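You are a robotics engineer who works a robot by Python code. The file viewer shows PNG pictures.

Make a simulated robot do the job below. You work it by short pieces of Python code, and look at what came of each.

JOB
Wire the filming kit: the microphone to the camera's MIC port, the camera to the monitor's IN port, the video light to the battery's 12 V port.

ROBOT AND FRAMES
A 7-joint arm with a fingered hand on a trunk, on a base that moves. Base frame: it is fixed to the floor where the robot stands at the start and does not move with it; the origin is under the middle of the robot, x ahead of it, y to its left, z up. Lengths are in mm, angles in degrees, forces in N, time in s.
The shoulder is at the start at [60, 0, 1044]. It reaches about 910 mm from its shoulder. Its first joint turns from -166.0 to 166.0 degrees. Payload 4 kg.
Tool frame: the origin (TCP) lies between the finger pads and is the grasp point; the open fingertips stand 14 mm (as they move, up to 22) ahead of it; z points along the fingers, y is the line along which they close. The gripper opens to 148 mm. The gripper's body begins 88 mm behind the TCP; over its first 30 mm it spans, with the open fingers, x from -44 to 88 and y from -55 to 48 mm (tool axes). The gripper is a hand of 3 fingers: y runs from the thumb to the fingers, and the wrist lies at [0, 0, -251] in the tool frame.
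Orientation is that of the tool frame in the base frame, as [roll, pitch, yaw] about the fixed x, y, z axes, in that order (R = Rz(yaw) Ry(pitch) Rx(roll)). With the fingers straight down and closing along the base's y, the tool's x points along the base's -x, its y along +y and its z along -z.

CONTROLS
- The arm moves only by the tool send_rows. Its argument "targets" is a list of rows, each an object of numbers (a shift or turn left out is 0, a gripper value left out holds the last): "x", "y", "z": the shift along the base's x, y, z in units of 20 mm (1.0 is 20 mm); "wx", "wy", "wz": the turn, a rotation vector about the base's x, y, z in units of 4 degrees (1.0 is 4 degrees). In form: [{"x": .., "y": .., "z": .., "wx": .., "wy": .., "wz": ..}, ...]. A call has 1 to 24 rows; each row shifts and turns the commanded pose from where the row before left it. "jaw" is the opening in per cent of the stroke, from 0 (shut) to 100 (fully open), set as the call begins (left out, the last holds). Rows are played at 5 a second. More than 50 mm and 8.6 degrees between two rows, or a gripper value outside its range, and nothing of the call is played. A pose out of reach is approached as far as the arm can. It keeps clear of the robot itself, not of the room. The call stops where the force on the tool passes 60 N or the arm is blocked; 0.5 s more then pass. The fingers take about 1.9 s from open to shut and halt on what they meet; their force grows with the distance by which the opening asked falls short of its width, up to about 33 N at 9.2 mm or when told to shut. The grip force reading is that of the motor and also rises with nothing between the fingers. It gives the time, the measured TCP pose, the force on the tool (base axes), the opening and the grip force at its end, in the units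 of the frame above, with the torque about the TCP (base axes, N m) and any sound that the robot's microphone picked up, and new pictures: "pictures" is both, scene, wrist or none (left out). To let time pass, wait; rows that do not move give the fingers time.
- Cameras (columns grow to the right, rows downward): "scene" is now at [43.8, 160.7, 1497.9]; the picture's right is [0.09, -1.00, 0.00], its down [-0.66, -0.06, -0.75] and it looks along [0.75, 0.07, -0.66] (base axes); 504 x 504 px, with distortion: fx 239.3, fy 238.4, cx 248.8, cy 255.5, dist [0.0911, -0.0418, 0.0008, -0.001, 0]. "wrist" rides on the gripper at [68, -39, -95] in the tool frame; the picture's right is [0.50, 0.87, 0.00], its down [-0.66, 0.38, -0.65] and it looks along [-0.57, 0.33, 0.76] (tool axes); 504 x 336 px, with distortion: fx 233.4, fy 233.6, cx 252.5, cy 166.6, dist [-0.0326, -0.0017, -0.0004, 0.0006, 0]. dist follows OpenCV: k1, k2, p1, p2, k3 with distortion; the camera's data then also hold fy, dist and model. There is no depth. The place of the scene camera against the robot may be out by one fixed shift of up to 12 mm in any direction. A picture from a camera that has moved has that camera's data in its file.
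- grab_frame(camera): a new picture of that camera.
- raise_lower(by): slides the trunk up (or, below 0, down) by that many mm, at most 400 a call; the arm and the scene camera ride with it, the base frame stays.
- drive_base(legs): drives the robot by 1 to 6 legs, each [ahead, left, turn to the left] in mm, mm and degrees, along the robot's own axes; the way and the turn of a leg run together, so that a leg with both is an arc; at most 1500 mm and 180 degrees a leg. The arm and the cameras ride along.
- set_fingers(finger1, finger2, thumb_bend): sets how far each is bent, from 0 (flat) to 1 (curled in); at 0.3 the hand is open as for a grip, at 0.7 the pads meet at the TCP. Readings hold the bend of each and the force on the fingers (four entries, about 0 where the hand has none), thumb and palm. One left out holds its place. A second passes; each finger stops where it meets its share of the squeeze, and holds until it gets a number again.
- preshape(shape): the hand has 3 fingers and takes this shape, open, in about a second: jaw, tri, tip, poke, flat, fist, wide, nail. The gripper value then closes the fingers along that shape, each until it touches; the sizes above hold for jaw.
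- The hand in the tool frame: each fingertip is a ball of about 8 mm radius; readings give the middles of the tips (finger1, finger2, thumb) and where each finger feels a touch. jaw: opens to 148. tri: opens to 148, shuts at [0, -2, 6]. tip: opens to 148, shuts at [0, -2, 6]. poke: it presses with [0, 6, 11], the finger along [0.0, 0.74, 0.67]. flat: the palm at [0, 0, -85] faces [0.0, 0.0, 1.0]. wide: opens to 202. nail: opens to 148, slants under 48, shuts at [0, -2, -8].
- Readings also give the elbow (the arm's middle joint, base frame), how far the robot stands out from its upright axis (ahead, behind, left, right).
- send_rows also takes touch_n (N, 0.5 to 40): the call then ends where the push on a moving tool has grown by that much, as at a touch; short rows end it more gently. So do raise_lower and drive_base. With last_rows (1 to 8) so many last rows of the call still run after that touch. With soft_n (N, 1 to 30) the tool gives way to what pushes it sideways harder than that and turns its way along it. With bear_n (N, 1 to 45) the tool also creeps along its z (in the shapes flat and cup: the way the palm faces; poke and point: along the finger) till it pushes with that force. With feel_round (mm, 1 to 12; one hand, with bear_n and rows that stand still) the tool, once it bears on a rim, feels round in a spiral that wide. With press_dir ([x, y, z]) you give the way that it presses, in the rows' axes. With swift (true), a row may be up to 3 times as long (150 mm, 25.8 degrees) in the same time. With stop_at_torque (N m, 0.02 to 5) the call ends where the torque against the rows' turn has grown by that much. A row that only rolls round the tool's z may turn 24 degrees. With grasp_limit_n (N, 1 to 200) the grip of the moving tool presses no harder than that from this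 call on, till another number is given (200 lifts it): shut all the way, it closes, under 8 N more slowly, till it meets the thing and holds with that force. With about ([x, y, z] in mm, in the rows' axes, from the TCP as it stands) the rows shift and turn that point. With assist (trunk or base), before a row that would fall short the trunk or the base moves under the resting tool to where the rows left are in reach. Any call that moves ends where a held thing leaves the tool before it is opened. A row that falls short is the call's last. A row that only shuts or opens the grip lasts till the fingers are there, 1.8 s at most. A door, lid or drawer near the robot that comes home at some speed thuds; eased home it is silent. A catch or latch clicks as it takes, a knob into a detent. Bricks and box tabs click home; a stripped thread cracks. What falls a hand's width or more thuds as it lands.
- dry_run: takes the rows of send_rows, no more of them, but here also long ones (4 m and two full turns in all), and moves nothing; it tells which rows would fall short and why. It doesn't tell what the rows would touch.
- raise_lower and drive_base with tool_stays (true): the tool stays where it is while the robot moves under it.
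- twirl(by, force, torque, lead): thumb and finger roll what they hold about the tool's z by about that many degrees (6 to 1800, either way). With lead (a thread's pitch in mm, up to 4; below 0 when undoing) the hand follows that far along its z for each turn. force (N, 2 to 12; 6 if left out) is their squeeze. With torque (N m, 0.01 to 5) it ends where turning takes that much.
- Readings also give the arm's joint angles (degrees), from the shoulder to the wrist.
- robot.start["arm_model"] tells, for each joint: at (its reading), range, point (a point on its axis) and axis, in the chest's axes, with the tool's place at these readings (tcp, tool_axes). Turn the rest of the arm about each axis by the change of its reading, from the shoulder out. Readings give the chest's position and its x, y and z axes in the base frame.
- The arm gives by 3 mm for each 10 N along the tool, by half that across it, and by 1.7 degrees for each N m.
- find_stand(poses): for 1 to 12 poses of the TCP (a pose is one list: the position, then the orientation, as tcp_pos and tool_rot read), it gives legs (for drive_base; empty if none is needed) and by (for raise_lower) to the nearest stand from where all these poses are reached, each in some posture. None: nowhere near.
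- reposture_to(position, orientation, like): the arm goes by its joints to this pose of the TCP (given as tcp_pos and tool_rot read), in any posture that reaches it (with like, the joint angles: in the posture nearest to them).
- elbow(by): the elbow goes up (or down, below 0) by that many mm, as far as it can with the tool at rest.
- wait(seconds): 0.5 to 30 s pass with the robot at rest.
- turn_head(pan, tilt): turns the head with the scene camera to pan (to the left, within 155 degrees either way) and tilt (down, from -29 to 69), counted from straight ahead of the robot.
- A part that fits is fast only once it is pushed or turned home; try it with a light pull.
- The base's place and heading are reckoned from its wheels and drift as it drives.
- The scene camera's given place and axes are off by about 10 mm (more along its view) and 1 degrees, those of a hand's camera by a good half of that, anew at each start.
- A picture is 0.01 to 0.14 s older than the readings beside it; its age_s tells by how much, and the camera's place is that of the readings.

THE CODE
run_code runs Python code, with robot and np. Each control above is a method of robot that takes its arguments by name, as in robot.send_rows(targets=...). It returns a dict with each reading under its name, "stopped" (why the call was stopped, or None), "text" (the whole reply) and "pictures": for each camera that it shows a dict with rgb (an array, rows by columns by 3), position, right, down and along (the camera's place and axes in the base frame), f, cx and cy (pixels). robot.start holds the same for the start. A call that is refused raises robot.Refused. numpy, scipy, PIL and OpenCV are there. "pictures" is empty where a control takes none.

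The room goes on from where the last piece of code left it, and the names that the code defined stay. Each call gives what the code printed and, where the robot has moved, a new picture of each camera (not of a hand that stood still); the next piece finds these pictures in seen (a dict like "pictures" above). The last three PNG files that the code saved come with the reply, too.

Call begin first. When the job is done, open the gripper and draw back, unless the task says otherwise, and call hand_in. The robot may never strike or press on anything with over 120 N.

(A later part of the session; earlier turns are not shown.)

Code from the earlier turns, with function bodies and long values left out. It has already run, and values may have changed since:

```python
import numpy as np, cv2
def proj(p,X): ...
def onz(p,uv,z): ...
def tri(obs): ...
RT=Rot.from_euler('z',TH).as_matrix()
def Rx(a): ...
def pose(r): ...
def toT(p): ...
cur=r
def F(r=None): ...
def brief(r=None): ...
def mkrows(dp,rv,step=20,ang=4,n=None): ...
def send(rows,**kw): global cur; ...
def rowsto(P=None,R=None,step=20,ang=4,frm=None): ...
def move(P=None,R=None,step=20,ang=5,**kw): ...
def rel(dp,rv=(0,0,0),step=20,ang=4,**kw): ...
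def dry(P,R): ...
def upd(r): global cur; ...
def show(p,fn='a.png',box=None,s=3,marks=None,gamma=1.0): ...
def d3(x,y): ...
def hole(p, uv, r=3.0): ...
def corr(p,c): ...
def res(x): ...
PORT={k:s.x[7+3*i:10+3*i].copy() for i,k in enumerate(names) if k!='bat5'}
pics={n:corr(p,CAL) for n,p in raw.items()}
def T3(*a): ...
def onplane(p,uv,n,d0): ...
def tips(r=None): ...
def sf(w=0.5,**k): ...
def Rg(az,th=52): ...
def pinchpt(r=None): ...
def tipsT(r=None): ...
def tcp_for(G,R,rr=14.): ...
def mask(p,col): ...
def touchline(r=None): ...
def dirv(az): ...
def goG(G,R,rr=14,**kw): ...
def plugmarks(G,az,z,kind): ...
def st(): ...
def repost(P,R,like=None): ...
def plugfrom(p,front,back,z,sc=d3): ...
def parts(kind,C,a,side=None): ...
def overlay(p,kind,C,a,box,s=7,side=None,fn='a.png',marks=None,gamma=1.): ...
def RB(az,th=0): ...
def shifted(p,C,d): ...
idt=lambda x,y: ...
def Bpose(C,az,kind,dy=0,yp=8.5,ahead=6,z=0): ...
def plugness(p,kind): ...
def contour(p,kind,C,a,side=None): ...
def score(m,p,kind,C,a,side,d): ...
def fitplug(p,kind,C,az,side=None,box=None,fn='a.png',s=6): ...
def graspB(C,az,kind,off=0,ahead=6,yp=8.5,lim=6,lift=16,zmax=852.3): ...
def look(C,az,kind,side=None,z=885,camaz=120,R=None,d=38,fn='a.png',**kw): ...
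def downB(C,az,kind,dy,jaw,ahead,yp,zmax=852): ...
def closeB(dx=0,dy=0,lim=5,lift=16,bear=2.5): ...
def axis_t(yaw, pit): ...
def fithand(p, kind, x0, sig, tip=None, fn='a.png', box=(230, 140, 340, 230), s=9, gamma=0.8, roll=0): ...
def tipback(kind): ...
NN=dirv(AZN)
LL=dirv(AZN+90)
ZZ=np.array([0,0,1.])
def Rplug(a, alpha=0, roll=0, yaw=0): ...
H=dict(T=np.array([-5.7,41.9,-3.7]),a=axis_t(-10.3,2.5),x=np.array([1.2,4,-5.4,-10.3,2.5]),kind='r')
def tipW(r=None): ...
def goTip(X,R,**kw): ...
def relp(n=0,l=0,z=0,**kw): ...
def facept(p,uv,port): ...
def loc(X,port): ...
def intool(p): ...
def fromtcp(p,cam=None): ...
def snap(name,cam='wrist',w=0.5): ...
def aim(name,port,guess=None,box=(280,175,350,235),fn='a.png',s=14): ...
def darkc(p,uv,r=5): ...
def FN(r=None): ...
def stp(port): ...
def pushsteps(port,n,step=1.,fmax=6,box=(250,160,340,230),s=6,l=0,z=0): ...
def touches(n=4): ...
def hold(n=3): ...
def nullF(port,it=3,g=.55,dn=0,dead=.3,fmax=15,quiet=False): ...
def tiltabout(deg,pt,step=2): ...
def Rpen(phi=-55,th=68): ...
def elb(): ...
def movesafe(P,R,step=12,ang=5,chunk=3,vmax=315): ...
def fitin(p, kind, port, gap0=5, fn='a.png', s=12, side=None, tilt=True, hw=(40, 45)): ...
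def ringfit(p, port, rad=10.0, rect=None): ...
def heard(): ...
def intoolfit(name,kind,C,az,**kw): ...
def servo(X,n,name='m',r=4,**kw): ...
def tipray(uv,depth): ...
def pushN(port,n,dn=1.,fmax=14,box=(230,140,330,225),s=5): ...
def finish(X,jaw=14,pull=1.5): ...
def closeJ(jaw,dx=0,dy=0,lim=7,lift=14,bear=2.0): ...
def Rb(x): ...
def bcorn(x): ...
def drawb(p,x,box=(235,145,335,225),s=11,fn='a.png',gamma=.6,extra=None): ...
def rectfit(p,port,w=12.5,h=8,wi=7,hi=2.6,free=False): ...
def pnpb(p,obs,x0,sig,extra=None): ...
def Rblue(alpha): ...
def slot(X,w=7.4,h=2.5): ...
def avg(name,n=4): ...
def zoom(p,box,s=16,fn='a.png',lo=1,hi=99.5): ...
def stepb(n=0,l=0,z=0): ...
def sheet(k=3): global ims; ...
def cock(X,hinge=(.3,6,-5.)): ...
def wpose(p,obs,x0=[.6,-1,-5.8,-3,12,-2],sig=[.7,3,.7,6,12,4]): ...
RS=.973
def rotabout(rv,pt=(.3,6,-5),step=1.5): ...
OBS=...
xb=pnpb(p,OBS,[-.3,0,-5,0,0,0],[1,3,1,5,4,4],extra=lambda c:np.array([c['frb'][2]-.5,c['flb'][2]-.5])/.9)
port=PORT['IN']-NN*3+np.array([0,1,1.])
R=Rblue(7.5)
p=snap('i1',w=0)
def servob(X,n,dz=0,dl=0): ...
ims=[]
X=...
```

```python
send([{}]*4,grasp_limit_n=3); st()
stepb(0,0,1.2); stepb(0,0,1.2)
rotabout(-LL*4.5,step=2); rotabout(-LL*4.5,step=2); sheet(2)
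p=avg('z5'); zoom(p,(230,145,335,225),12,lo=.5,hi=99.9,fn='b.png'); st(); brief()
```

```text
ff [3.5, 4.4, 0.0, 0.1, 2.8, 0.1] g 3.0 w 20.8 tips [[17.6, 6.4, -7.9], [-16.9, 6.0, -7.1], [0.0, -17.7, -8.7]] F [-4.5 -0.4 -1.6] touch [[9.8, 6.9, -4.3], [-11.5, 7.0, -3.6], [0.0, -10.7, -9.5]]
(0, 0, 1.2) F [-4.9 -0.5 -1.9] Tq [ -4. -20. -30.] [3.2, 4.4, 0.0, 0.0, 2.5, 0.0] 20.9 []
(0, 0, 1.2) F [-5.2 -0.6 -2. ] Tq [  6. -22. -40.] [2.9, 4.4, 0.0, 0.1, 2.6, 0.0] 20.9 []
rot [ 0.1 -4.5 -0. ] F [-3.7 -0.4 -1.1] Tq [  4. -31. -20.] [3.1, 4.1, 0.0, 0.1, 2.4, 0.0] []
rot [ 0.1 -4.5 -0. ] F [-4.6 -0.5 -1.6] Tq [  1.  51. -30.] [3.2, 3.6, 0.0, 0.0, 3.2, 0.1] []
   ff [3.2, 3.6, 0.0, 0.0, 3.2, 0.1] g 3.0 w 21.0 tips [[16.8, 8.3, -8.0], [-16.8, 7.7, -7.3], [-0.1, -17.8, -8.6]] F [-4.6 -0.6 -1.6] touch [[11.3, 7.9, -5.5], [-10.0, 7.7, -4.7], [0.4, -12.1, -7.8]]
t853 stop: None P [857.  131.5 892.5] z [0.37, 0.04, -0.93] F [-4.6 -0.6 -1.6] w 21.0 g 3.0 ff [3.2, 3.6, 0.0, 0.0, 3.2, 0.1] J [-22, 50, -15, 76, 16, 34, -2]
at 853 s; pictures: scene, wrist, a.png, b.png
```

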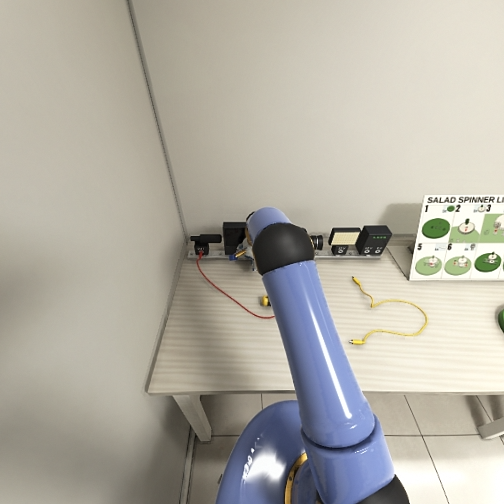

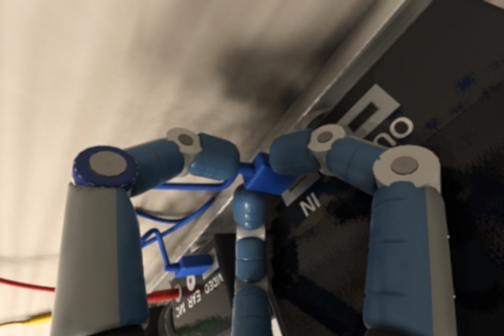

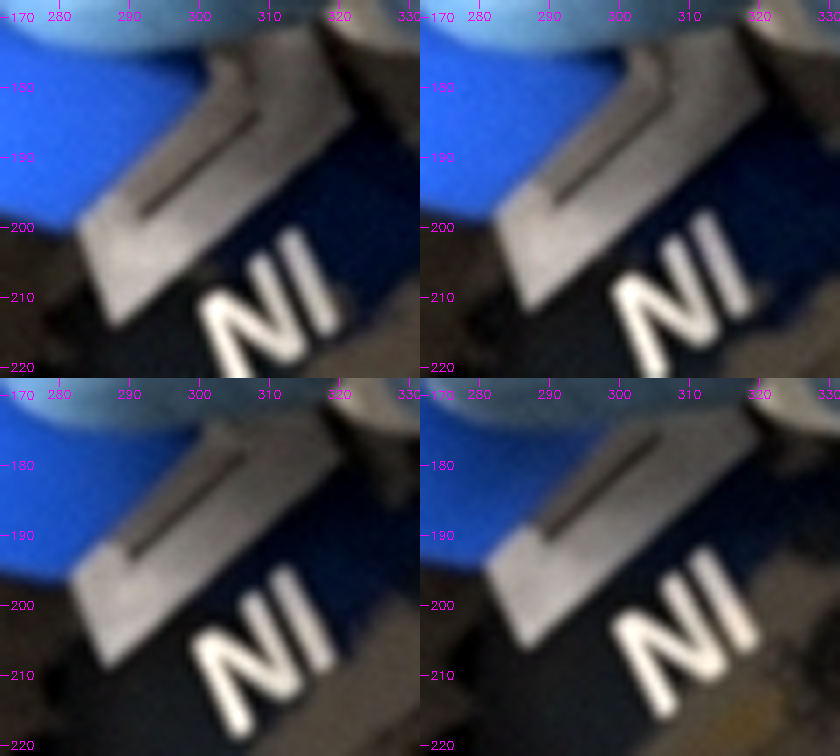

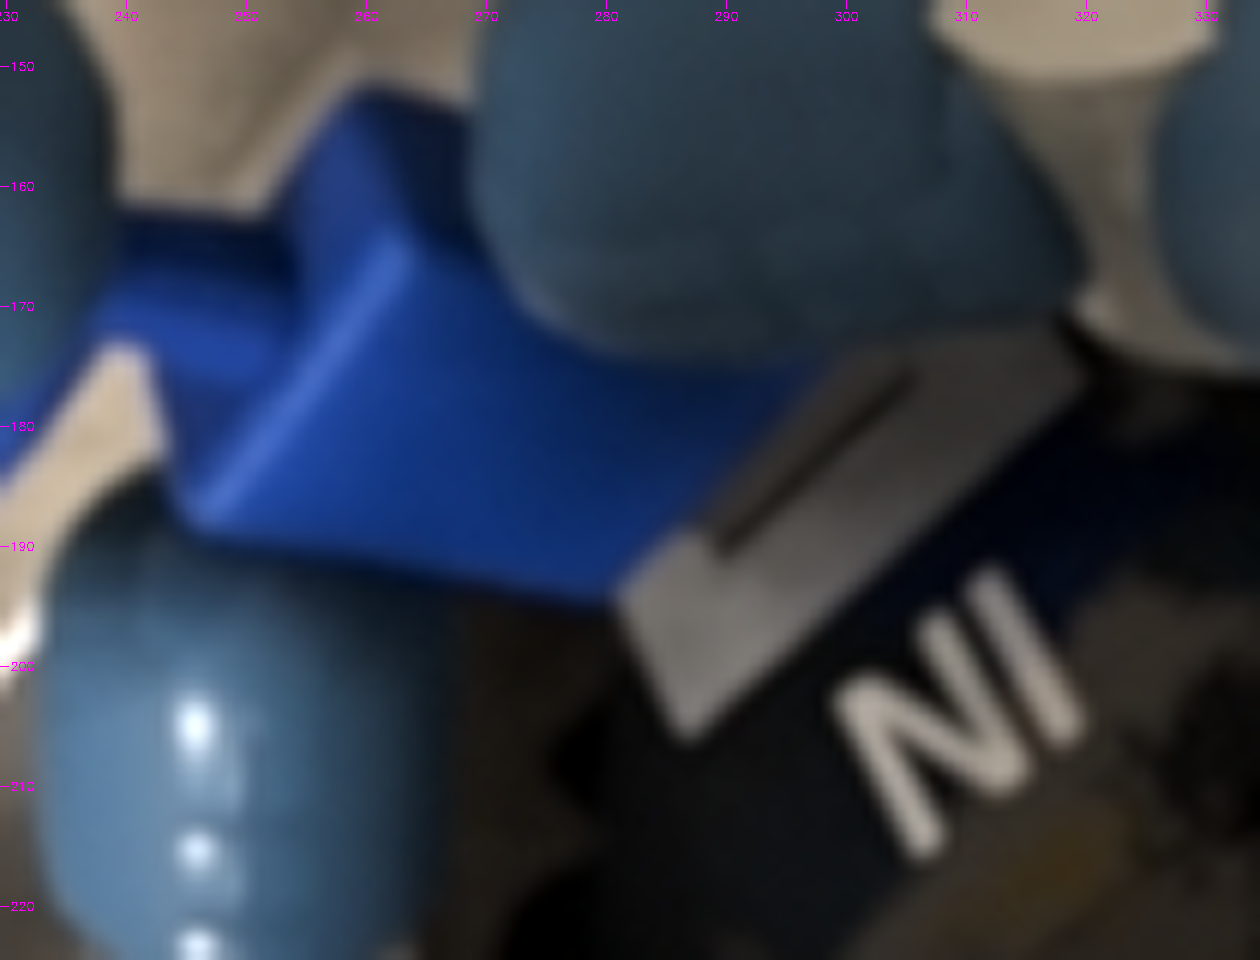

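```python
x5=wpose(p,dict(rlt=(263,163.3),rrt=(245,188.5),frt=(280,195.3),rlb=(259.3,150.5),flt=(301.3,172.3)),x0=[.3,-2,-5.8,-3,20,0])
X=rectfit(p,X,14.95*RS,9.1*RS,7.3*RS,2.3*RS); cock(X); drawb(p,x5,extra=[slot(X),slot(X,14.95*RS,9.1*RS)])
```

```text
x [ 0.7 -2.8 -5.3 -1.3 16.  -3.8] res [ 1.   0.3 -0.2 -0.   0.9 -0.4 -1.2 -0.7 -0.5  1.   0.3 -0.1  0.4  0.1
 -0.2 -0.5] tip [-0.1 29.4  4. ]
world nose-up 5.6 yaw 2.0 roll -2.7
rect [885.4 131.9 899.2] [-0.956, 1.005] q 0.23
  slot from hinge [24.7 -0.7 -0.2] nose-up -0.4 yaw-left -1.6
at 853 s; pictures: a.png
```

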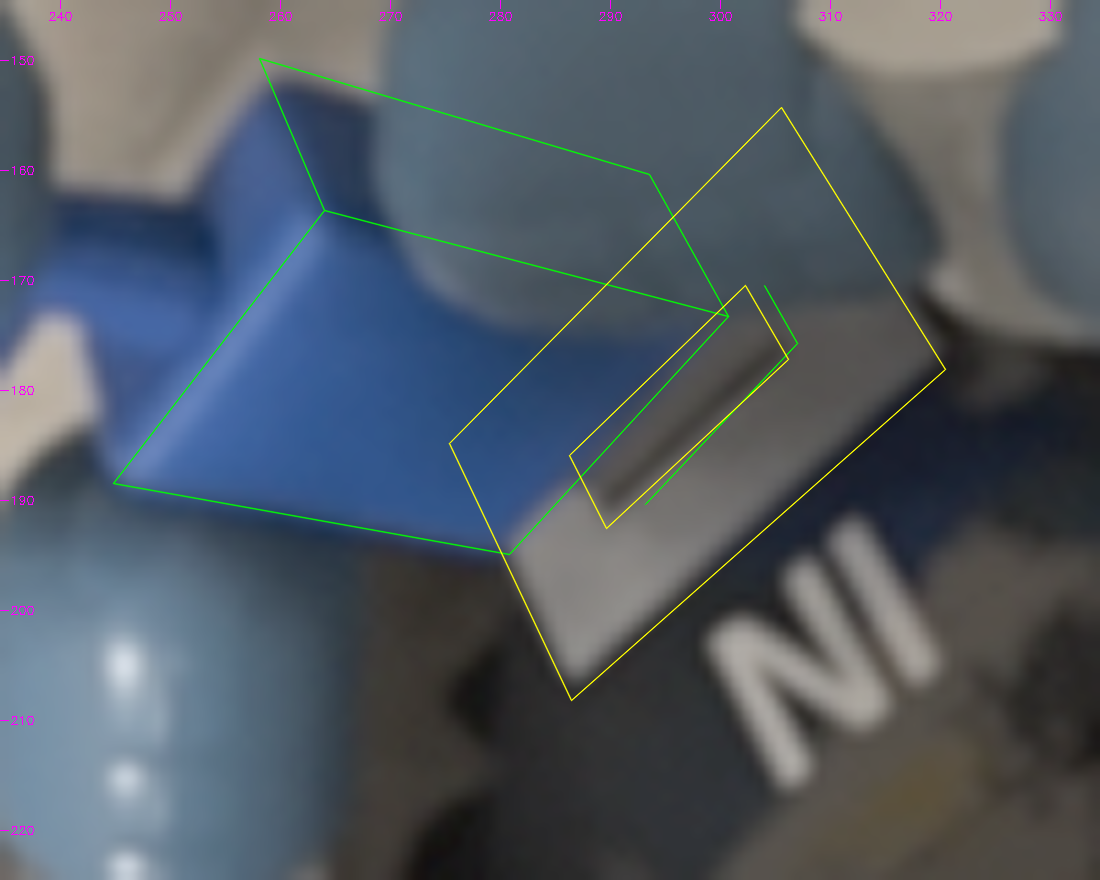

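```python
stepb(0,0,1.2)
send([{}]*4,grasp_limit_n=8); st()
for i in range(5):
    f=FN(); stepb(1.3,np.clip(.3*f[1],-.4,.4),np.clip(.25*(f[2]+1.5),-.4,.4))
    if heard() or FN()[0]<-11: break
sheet(3); st()
```

```text
(0, 0, 1.2) F [-4.5 -0.2 -1.9] Tq [  4. -31. -30.] [3.3, 3.4, 0.0, 0.0, 3.5, 0.1] 21.2 []
   ff [6.3, 6.3, 0.0, 0.0, 6.4, 0.0] g 7.8 w 21.0 tips [[16.9, 7.3, -7.8], [-16.8, 7.7, -7.3], [0.6, -17.5, -10.2]] F [-4.5 -0.2 -1.2] touch [[10.2, 8.3, -2.8], [-10.7, 7.8, -2.4], [0.2, -12.5, -8.7]]
(1.3, np.float64(-0.042177677926118), np.float64(0.07500000000000007)) F [-5.5 -0.3 -1.7] Tq [41.  1.  0.] [6.4, 6.3, 0.0, 0.0, 7.6, 0.0] 20.9 []
(1.3, np.float64(-0.08945578009278536), np.float64(-0.062499999999999944)) F [-6.6 -0.7 -1.4] Tq [ -2. -10.   0.] [6.5, 6.3, 0.0, 0.0, 8.2, 0.0] 20.9 []
(1.3, np.float64(-0.202216721261288), np.float64(0.02750000000000008)) F [-8.  -0.2 -1.9] Tq [ -2. -10. -10.] [6.6, 6.5, 0.1, 0.0, 8.8, 0.1] 20.9 []
(1.3, np.float64(-0.04688556895634233), np.float64(-0.10999999999999993)) F [-9.5 -0.4 -1.5] Tq [ -2. -10. -10.] [6.7, 6.4, 0.0, 0.0, 9.6, 0.0] 21.0 []
(1.3, np.float64(-0.12964766907869552), np.float64(0.010000000000000064)) F [-10.   -0.3  -1.5] Tq [-6. 22. 10.] [6.5, 6.3, 0.0, 0.0, 9.0, 0.0] 21.0 []
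   ff [6.5, 6.3, 0.0, 0.0, 9.0, 0.0] g 8.6 w 21.0 tips [[16.5, 5.4, -8.3], [-16.6, 5.8, -7.8], [-0.5, -18.5, -9.1]] F [-10.   -0.5  -1.5] touch [[11.1, 6.6, -2.8], [-9.5, 6.5, -2.9], [-0.1, -12.8, -8.5]]
at 859 s; pictures: scene, wrist, a.png
```

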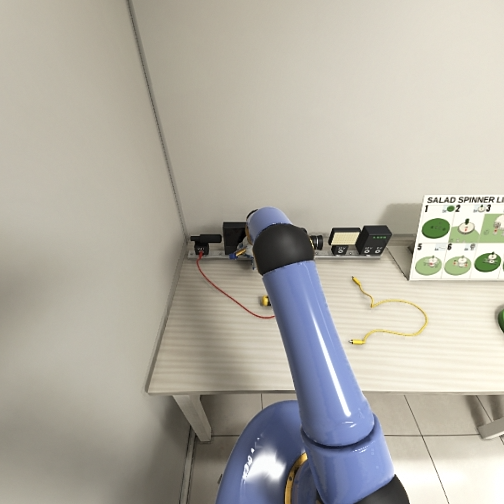

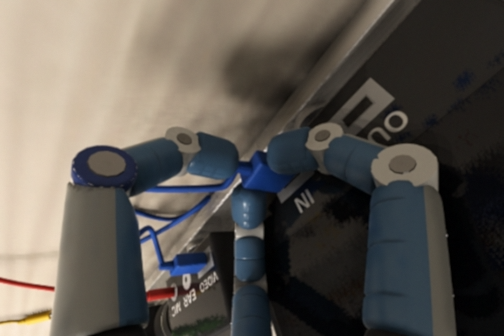

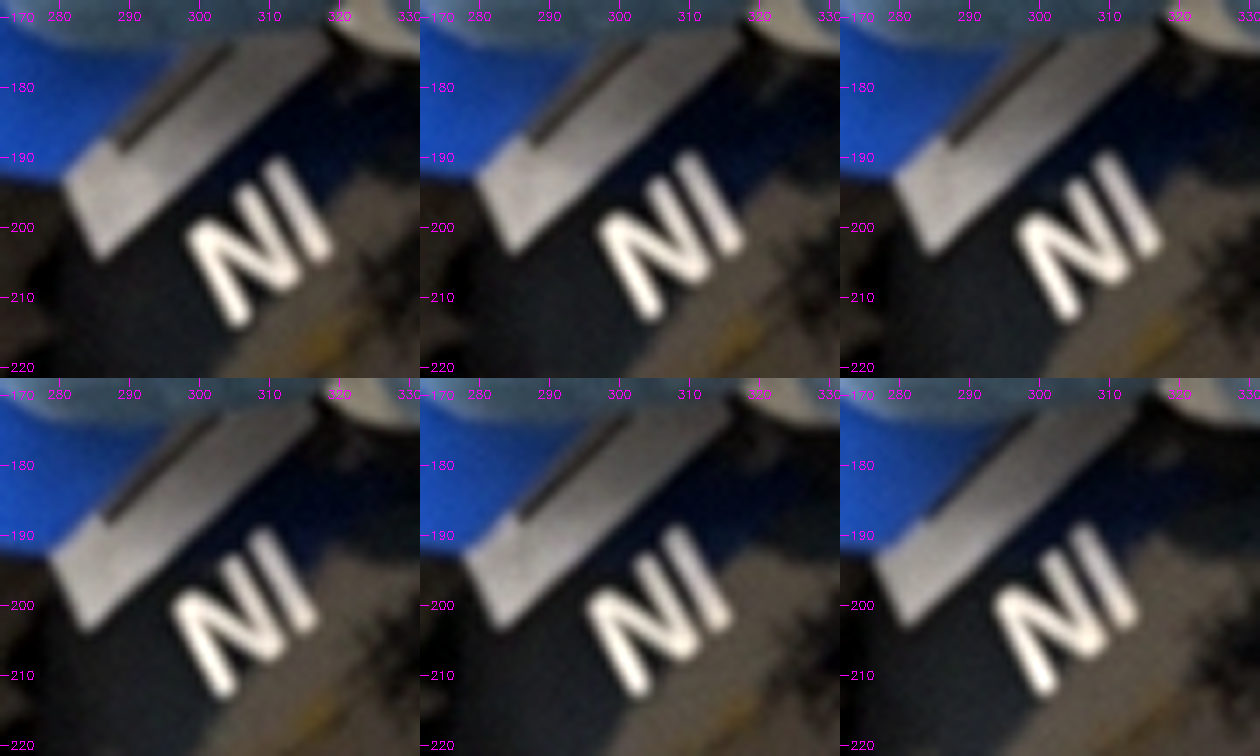

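```python
send([{}]*3,grasp_limit_n=12)
for i in range(6):
    f=FN(); stepb(1.3,round(float(np.clip(.4*f[1],-.5,.5)),2),round(float(np.clip(.3*(f[2]+1),-.5,.5)),2))
    if heard() or FN()[0]<-19: break
sheet(3); st()
```

```text
(1.3, -0.12, 0.06) F [-8.9 -0.4 -0.4] Tq [ -8.  12. -20.] [9.8, 9.4, 0.0, 0.0, 12.5, 0.0] 21.0 []
(1.3, -0.18, 0.17) F [-10.8  -0.2  -0.4] Tq [ 13. -34. -20.] [9.8, 9.5, 0.0, 0.0, 13.7, 0.0] 20.8 ['heard: snap']
   ff [9.8, 9.5, 0.0, 0.0, 13.7, 0.0] g 12.4 w 20.8 tips [[16.5, 5.4, -8.3], [-16.6, 5.8, -7.8], [0.3, -17.9, -9.8]] F [-10.8  -0.5  -0.4] touch [[11.9, 7.3, -1.6], [-10.5, 6.9, -1.9], [0.1, -13.1, -8.2]]
at 862 s; pictures: scene, wrist, a.png
```

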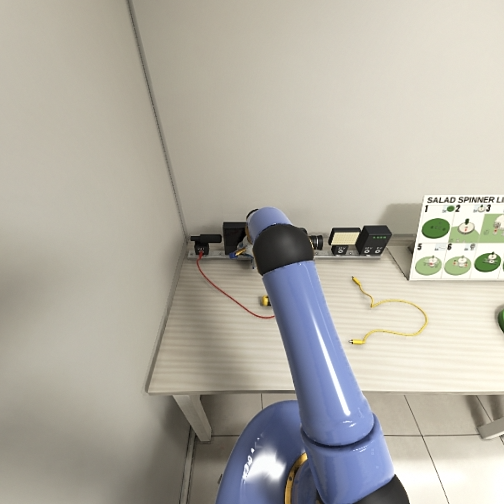

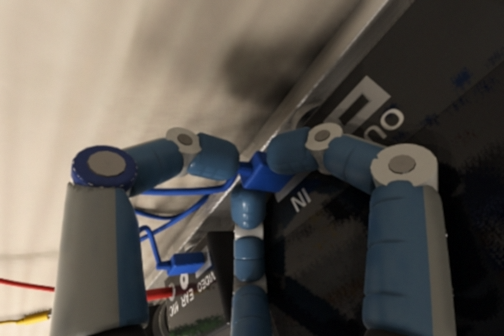

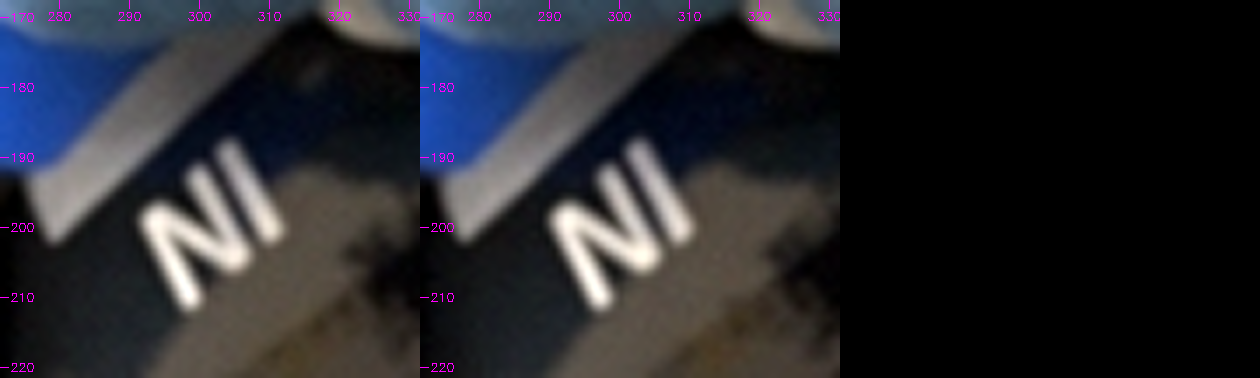

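```python
nullF(X,1,dn=1.2)
finish(X,jaw=20)
R=pose(cur)[1]; rel(-R[:,2]*30-NN*6,step=4,touch_n=2.5); brief()
move([822,165,935],RB(1.2,8),step=8,ang=4,touch_n=2.5); brief()
p=snap('done4'); show(p,'b.png',None,2,gamma=.8); c=proj(p,X)[0].astype(int); zoom(p,(c[0]-55,c[1]-45,c[0]+35,c[1]+35),11)
```

```text
tip [ 9.7 -1.   8.9] F(n,l,z) [-12.2  -0.1  -0.3] ff [9.7, 9.9, 0.0, 0.0, 14.6, 0.1] w 20.9 stop  []
  tip [10.  -1.1  9. ] F(n,l,z) [-15.1   1.1  -0.4] ff [10.0, 10.0, 0.1, 0.0, 15.5, 0.0] w 21.2 stop  []
  tip [10. -1.  9.] F(n,l,z) [-11.   -0.   -0.7] ff [9.6, 10.4, 0.0, 0.0, 13.9, 0.0] w 21.2 stop  []
  tip [ 9.3 -0.7  8.8] F(n,l,z) [-5.6  0.1  1. ] ff [10.6, 10.8, 0.0, 0.0, 11.1, 0.0] w 20.8 stop  []
  tip [ 5.9 -0.6  9.4] F(n,l,z) [-2.7 -0.2  0.1] ff [10.4, 10.8, 0.0, 0.0, 8.3, 0.1] w 19.6 stop  []
  tip [ 5.3 -1.1 10.9] F(n,l,z) [1.  0.1 0.3] ff [11.0, 10.8, 0.0, 0.1, 6.0, 0.0] w 19.2 stop  []
  tip [ 5.7 -1.2  9.8] F(n,l,z) [-0.5 -0.4  0.5] ff [9.7, 10.6, 0.0, 0.0, 6.8, 0.0] w 18.2 stop  []
  tip [3.1 0.  8.5] F(n,l,z) [ 1.4 -0.2  1.2] ff [9.3, 9.9, 0.1, 0.1, 4.0, 0.0] w 17.7 stop  []
  tip [ 3.7 -0.3 10.9] F(n,l,z) [ 2.   0.8 -0.4] ff [8.7, 8.0, 0.0, 0.0, 3.3, 0.0] w 17.0 stop  []
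  tip [ 3.8 -0.4 10.8] F(n,l,z) [ 0.6 -0.3  0.5] ff [7.4, 7.4, 0.0, 0.1, 3.3, 0.0] w 16.7 stop  []
t875 stop: None P [860.5 130.9 894.4] z [0.37, 0.04, -0.93] F [0.1 0.1 0.1] w 29.8 g 0.1 ff [0.0, 0.0, 0.1, 0.1, 0.0, 0.0] J [-22, 50, -15, 76, 16, 34, -2] 
   ff [0.0, 0.0, 0.1, 0.1, 0.0, 0.0] g 0.1 w 29.8 tips [[19.9, 12.0, -8.0], [-19.6, 12.1, -8.1], [-0.1, -23.2, -7.5]] F [0.1 0.1 0.1] touch None
t878 stop: None P [842.8 131.6 922.1] z [0.37, 0.04, -0.93] F [-0.4 -0.5  0. ] w 29.8 g 0.1 ff [0.0, 0.1, 0.1, 0.1, 0.0, 0.0] J [-23, 45, -16, 80, 15, 35, -2] 
t880 stop: None P [823.1 162.1 934.3] z [0.14, 0.01, -0.99] F [-0.2  0.2  0.8] w 29.8 g 0.1 ff [0.1, 0.1, 0.0, 0.0, 0.0, 0.0] J [-25, 52, -17, 62, 14, 60, 7]
at 880 s; pictures: scene, wrist, b.png, a.png
```

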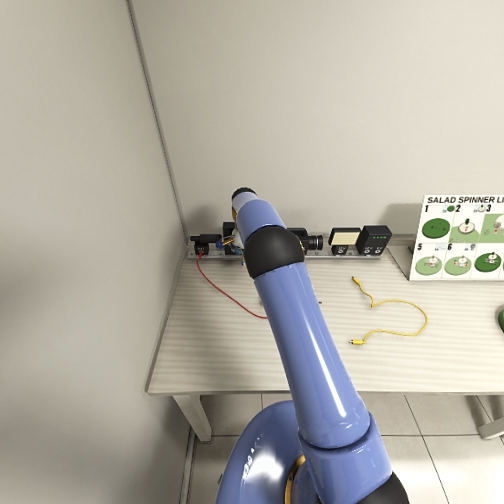

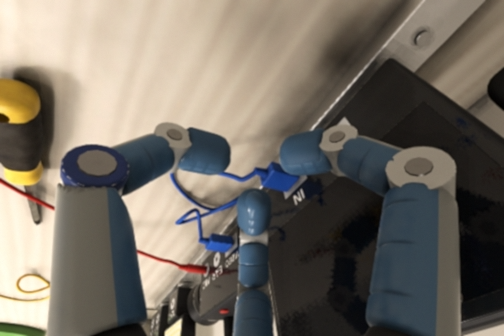

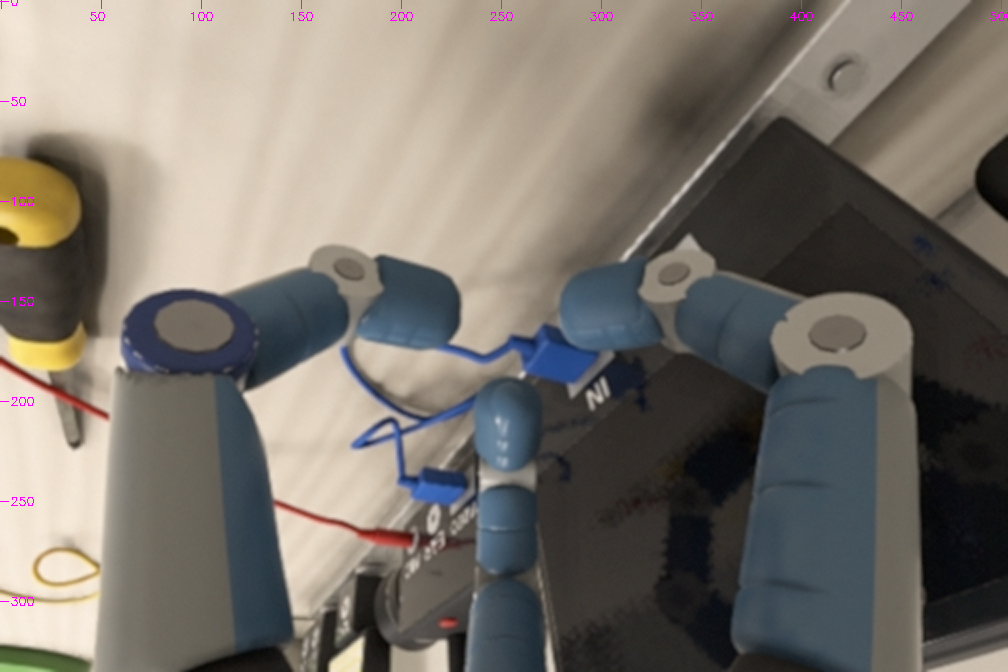

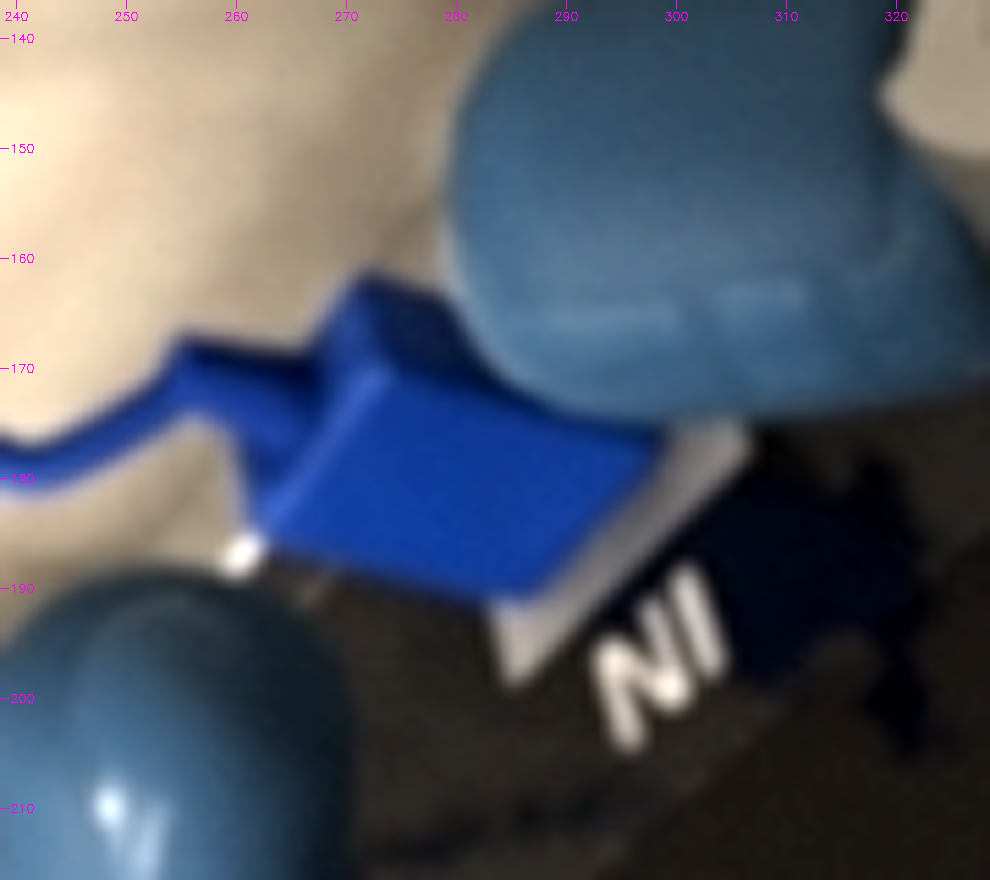

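```python
move([790,150,965],RB(0,5),step=12,ang=4)
movesafe(np.array([790,-130,965.]),RB(0,5),step=20); send([{}]*3,jaw=45)
p=snap('y0'); show(p,'a.png',None,2,gamma=.8)
movesafe(np.array([800,-290,935.]),RB(10,0),step=15)
p=snap('y1'); show(p,'b.png',None,2,gamma=.8)
show(snap('sc','scene',0),'c.png',(140,200,460,400),4)
```

```text
elbow [ 473.2  -25.2 1304. ]
t887 stop: None P [ 792.1 -131.4  966.3] z [0.09, -0.0, -1.0] F [-0.1  0.1  0.6] w 29.8 g 0.1 ff [0.0, 0.1, 0.0, 0.0, 0.1, 0.1] J [3, 44, -18, 70, 16, 63, -22] 
elbow [ 513.4 -135.7 1175.7]
t893 stop: None P [ 799.7 -287.5  935.9] z [-0.0, 0.0, -1.0] F [-0.2 -0.6  0. ] w 66.7 g 0.1 ff [0.1, 0.1, 0.1, 0.1, 0.1, 0.1] J [23, 69, -15, 26, 14, 86, -40]
at 893 s; pictures: scene, wrist, a.png, b.png, c.png
```

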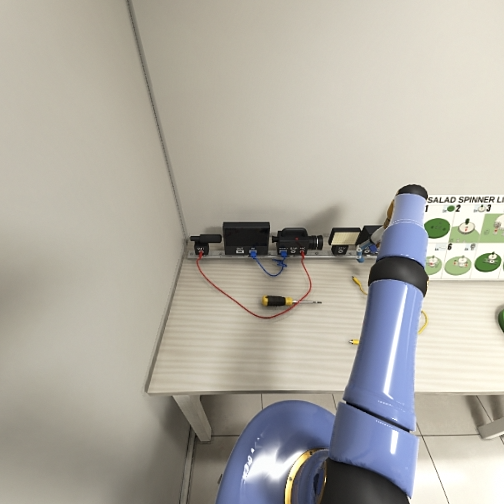

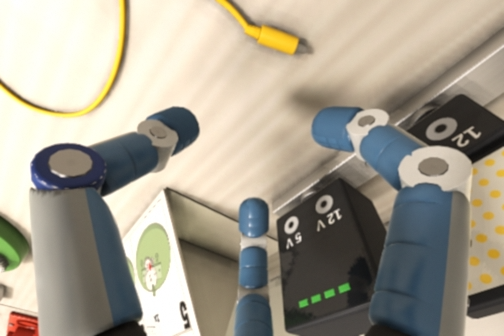

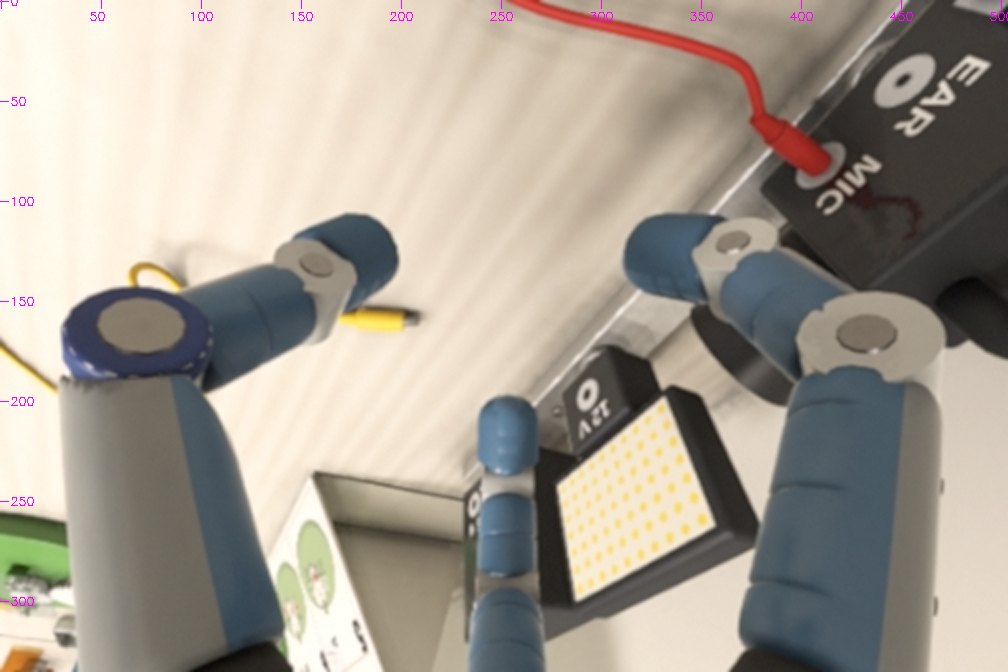

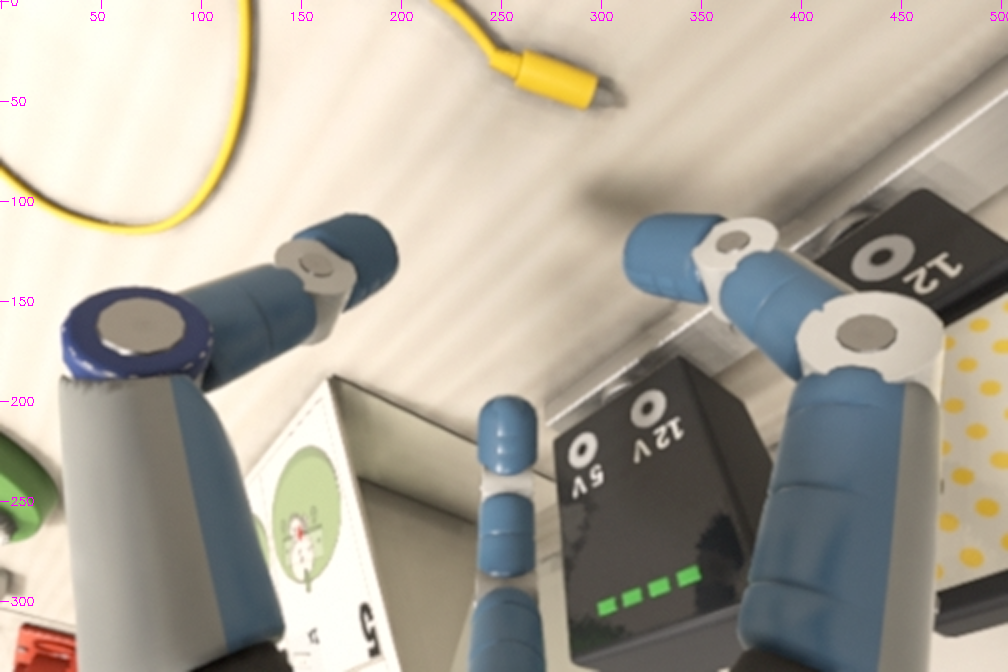

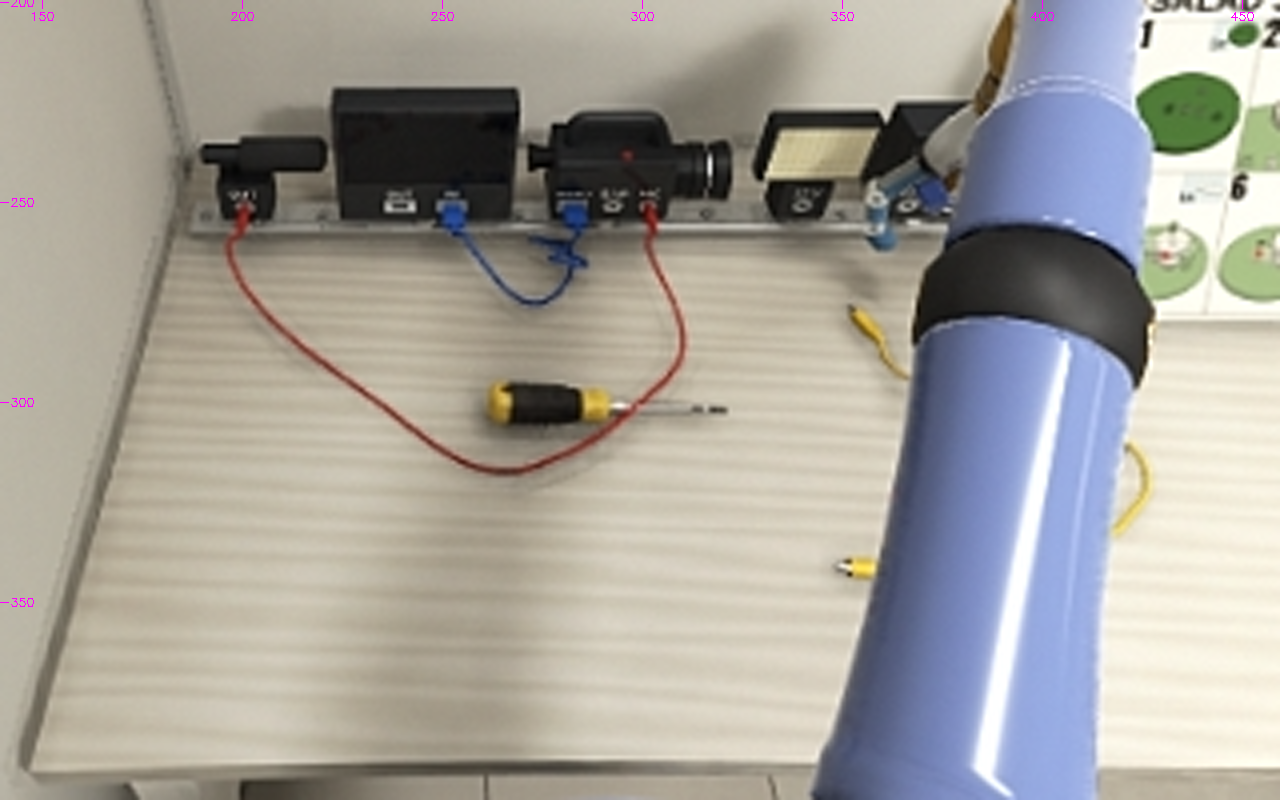

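```python
p=pics['y0']; q=pics['y1']
Xl,e=tri([(p,(294,197)),(q,(441,128.5))]); print('light port',Xl,e)
Xb,e=tri([(pics['done2'],(180,253)),(q,(324,204))]); print('bat port',Xb,e)
for uv in [(332.5,198),(357,262),(279,243),(288,301)]: print(loc(facept(p,uv,Xl),Xl))
for a,b in [((332.5,198),(282,230)),((357,262),(303,318)),((279,243),(213,266))]: print(tri([(p,a),(pics['done2'],b)]))
sc=pics['sc']
for uv in [(480,432),(495,437),(205,440)]: print(onz(sc,uv,0))
print(cur['text'])
Cy,azy=fitplug(q,'y',np.array([790,-247,855.75]),20)
upd(robot.turn_head(pan=-50,tilt=69)); show(snap('fl','scene',0),'b.png',None,2); upd(robot.turn_head(pan=0,tilt=45))
```

```text
light port [ 893.8 -207.5  897.6] [0.2 0.2]
bat port [ 894.7 -306.4  898.7] [0.1 0.1]
[-0.  46.1 35. ]
[-0.  45.4 92.4]
[ -0.  -39.5  35.5]
[ -0.  -40.1  93.6]
(array([ 890.8, -160.8,  934. ]), array([0.5, 0.5]))
(array([ 894.8, -164. ,  988.9]), array([0.5, 0.5]))
(array([ 898.2, -251.7,  930.1]), array([0.2, 0.2]))
[  462.2 -1028.4     0. ]
[  438.2 -1093.7     0. ]
[422.7 369.9   0. ]
time: 893.5
tcp_pos: [842.2, -115.1, 935.8]
tool_rot: [-179.8, 0.0, 112.0]
ft_force: [0.2, -0.2, 0.1]
mean force: [-0.29, -0.33, -0.02]
ft_torque: [0.02, 0.0, 0.0]
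width: 66.7
grip_force: 0.1
shape: nail
bend: [0.53, 0.52, 0.48]
finger forces: [0.0, 0.0, 0.1, 0.1, 0.1, 0.0]
fingertips: [[36.7, 21.3, 3.0], [-35.9, 21.0, 3.0], [0.2, -40.8, 3.5]]
joint angles: [23.0, 69.3, -15.1, 26.1, 14.1, 85.7, -39.5]
elbow: [530.4, -26.0, 1175.7]
trunk travel left (down, up): [-526.0, 64.0]
robot x, y, heading: [152.1, 32.4, 11.6]
stands out: [702.0, 324.0, 329.0, 355.0]
chest position: [151.8, 30.3, 1091.3]
chest axes: [[0.978, 0.2087, -0.0001], [-0.2087, 0.978, 0.0], [0.0002, 0.0, 1.0]]
head pan, tilt: [0.0, 45.0]
fit [ 783.  -245.6  855.8] az 22.3 score 105 moved [-7.   1.4  0. ]
at 897 s; pictures: scene, wrist, a.png, b.png
```

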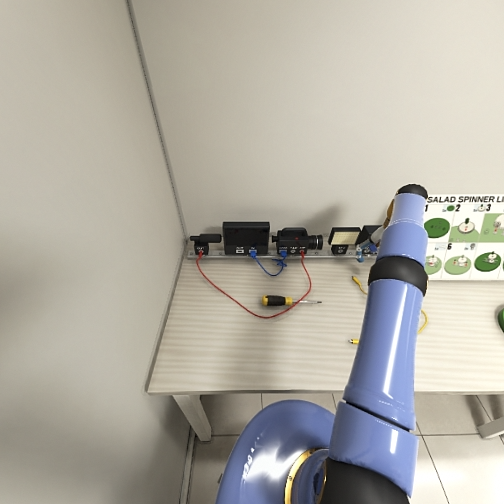

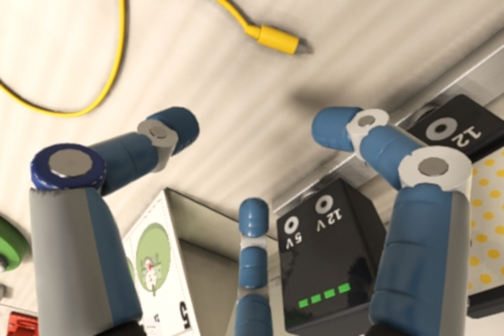

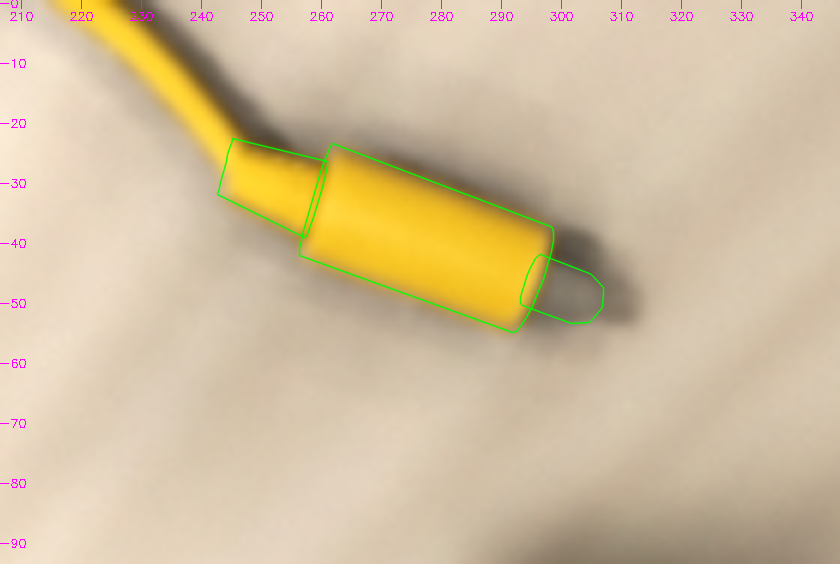

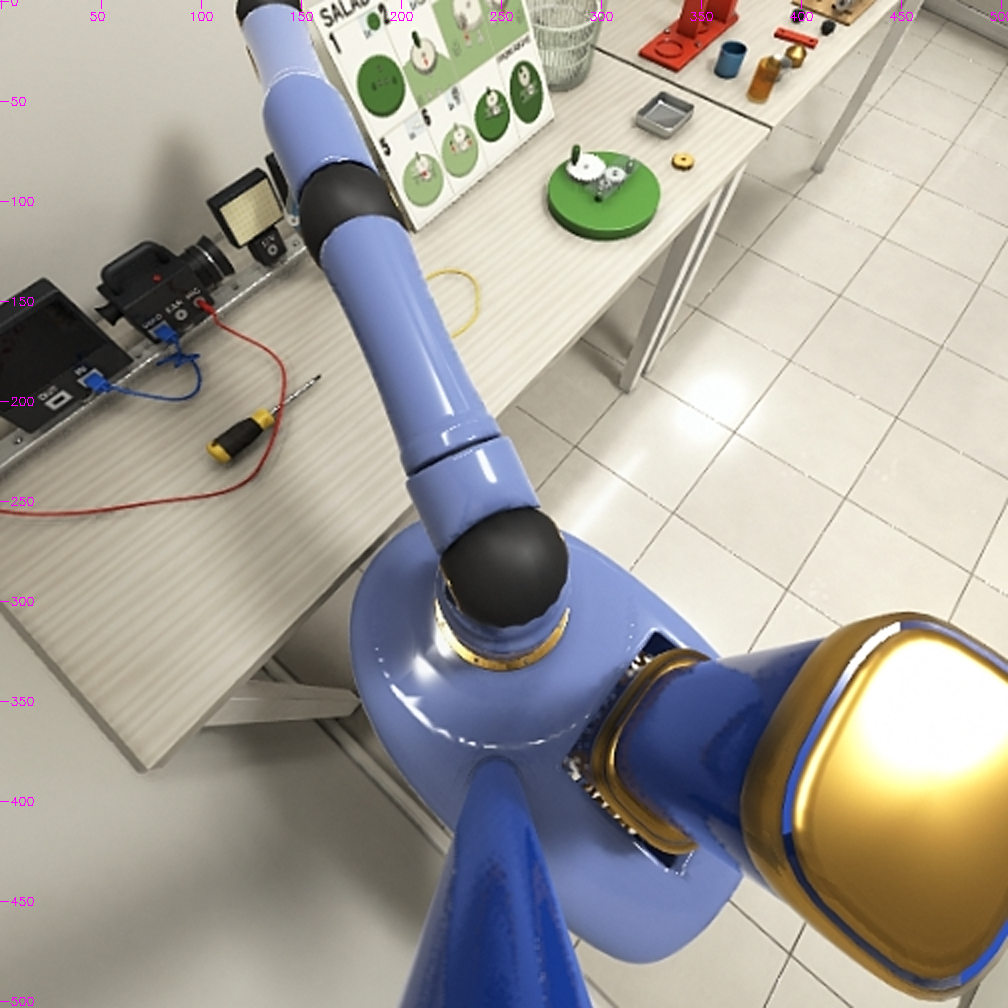

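```python
move([775,-270,935],RB(10,0),step=10)
upd(robot.drive_base(legs=[[0,-210,0]],tool_stays=True)); brief(); print(cur['text'][-700:])
send([{}]*4,jaw=15)
move([795,-280,905],RB(22,0),step=8)
q=snap('y2'); show(q,'b.png',None,2,gamma=.8,marks=proj(q,np.array([Xl,Xb])))
Cy,azy=fitplug(q,'y',Cy,azy); st()
```

```text
t903 stop: None P [ 775.  -271.1  934.9] z [-0.0, -0.0, -1.0] F [-0.5  0.2 -0.5] w 66.7 g 0.0 ff [0.0, 0.0, 0.0, 0.0, 0.1, 0.1] J [-4, 46, -18, 74, 15, 63, -25] 
time: 902.6
tcp_pos: [814.4, -104.1, 934.9]
tool_rot: [-179.8, 0.0, 112.0]
ft_force: [-0.5, 0.1, -0.5]
ft_torque: [0.02, -0.02, -0.02]
width: 66.7
grip_force: 0.0
shape: nail
bend: [0.53, 0.52, 0.48]
finger forces: [0.0, 0.0, 0.0, 0.0, 0.1, 0.1]
fingertips: [[36.7, 21.3, 3.0], [-35.9, 21.0, 3.0], [0.2, -40.8, 3.5]]
joint angles: [-4.5, 45.5, -18.3, 74.1, 14.6, 62.9, -25.3]
elbow: [508.1, -96.1, 1302.1]
trunk travel left (down, up): [-527.0, 63.0]
robot x, y, heading: [192.5, -174.6, 12.1]
stands out: [677.0, 324.0, 329.0, 313.0]
chest position: [195.9, -171.6, 1091.7]
chest axes: [[0.9777, 0.2099, -0.0001], [-0.2099, 0.9777, 0.0002], [0.0002, -0.0002, 1.0]]
head pan, tilt: [0.0, 45.0]
fit [ 782.1 -244.5  855.8] az 22.3 score 111 moved [-0.9  1.1  0. ]
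   ff [0.0, 0.0, 0.0, 0.0, 0.0, 0.0] g 0.1 w 20.9 tips [[15.6, 8.8, -8.5], [-16.0, 9.0, -7.3], [0.2, -19.9, -7.9]] F [-0.2 -0.2  0.2] touch None
at 907 s; pictures: scene, wrist, b.png, a.png
```

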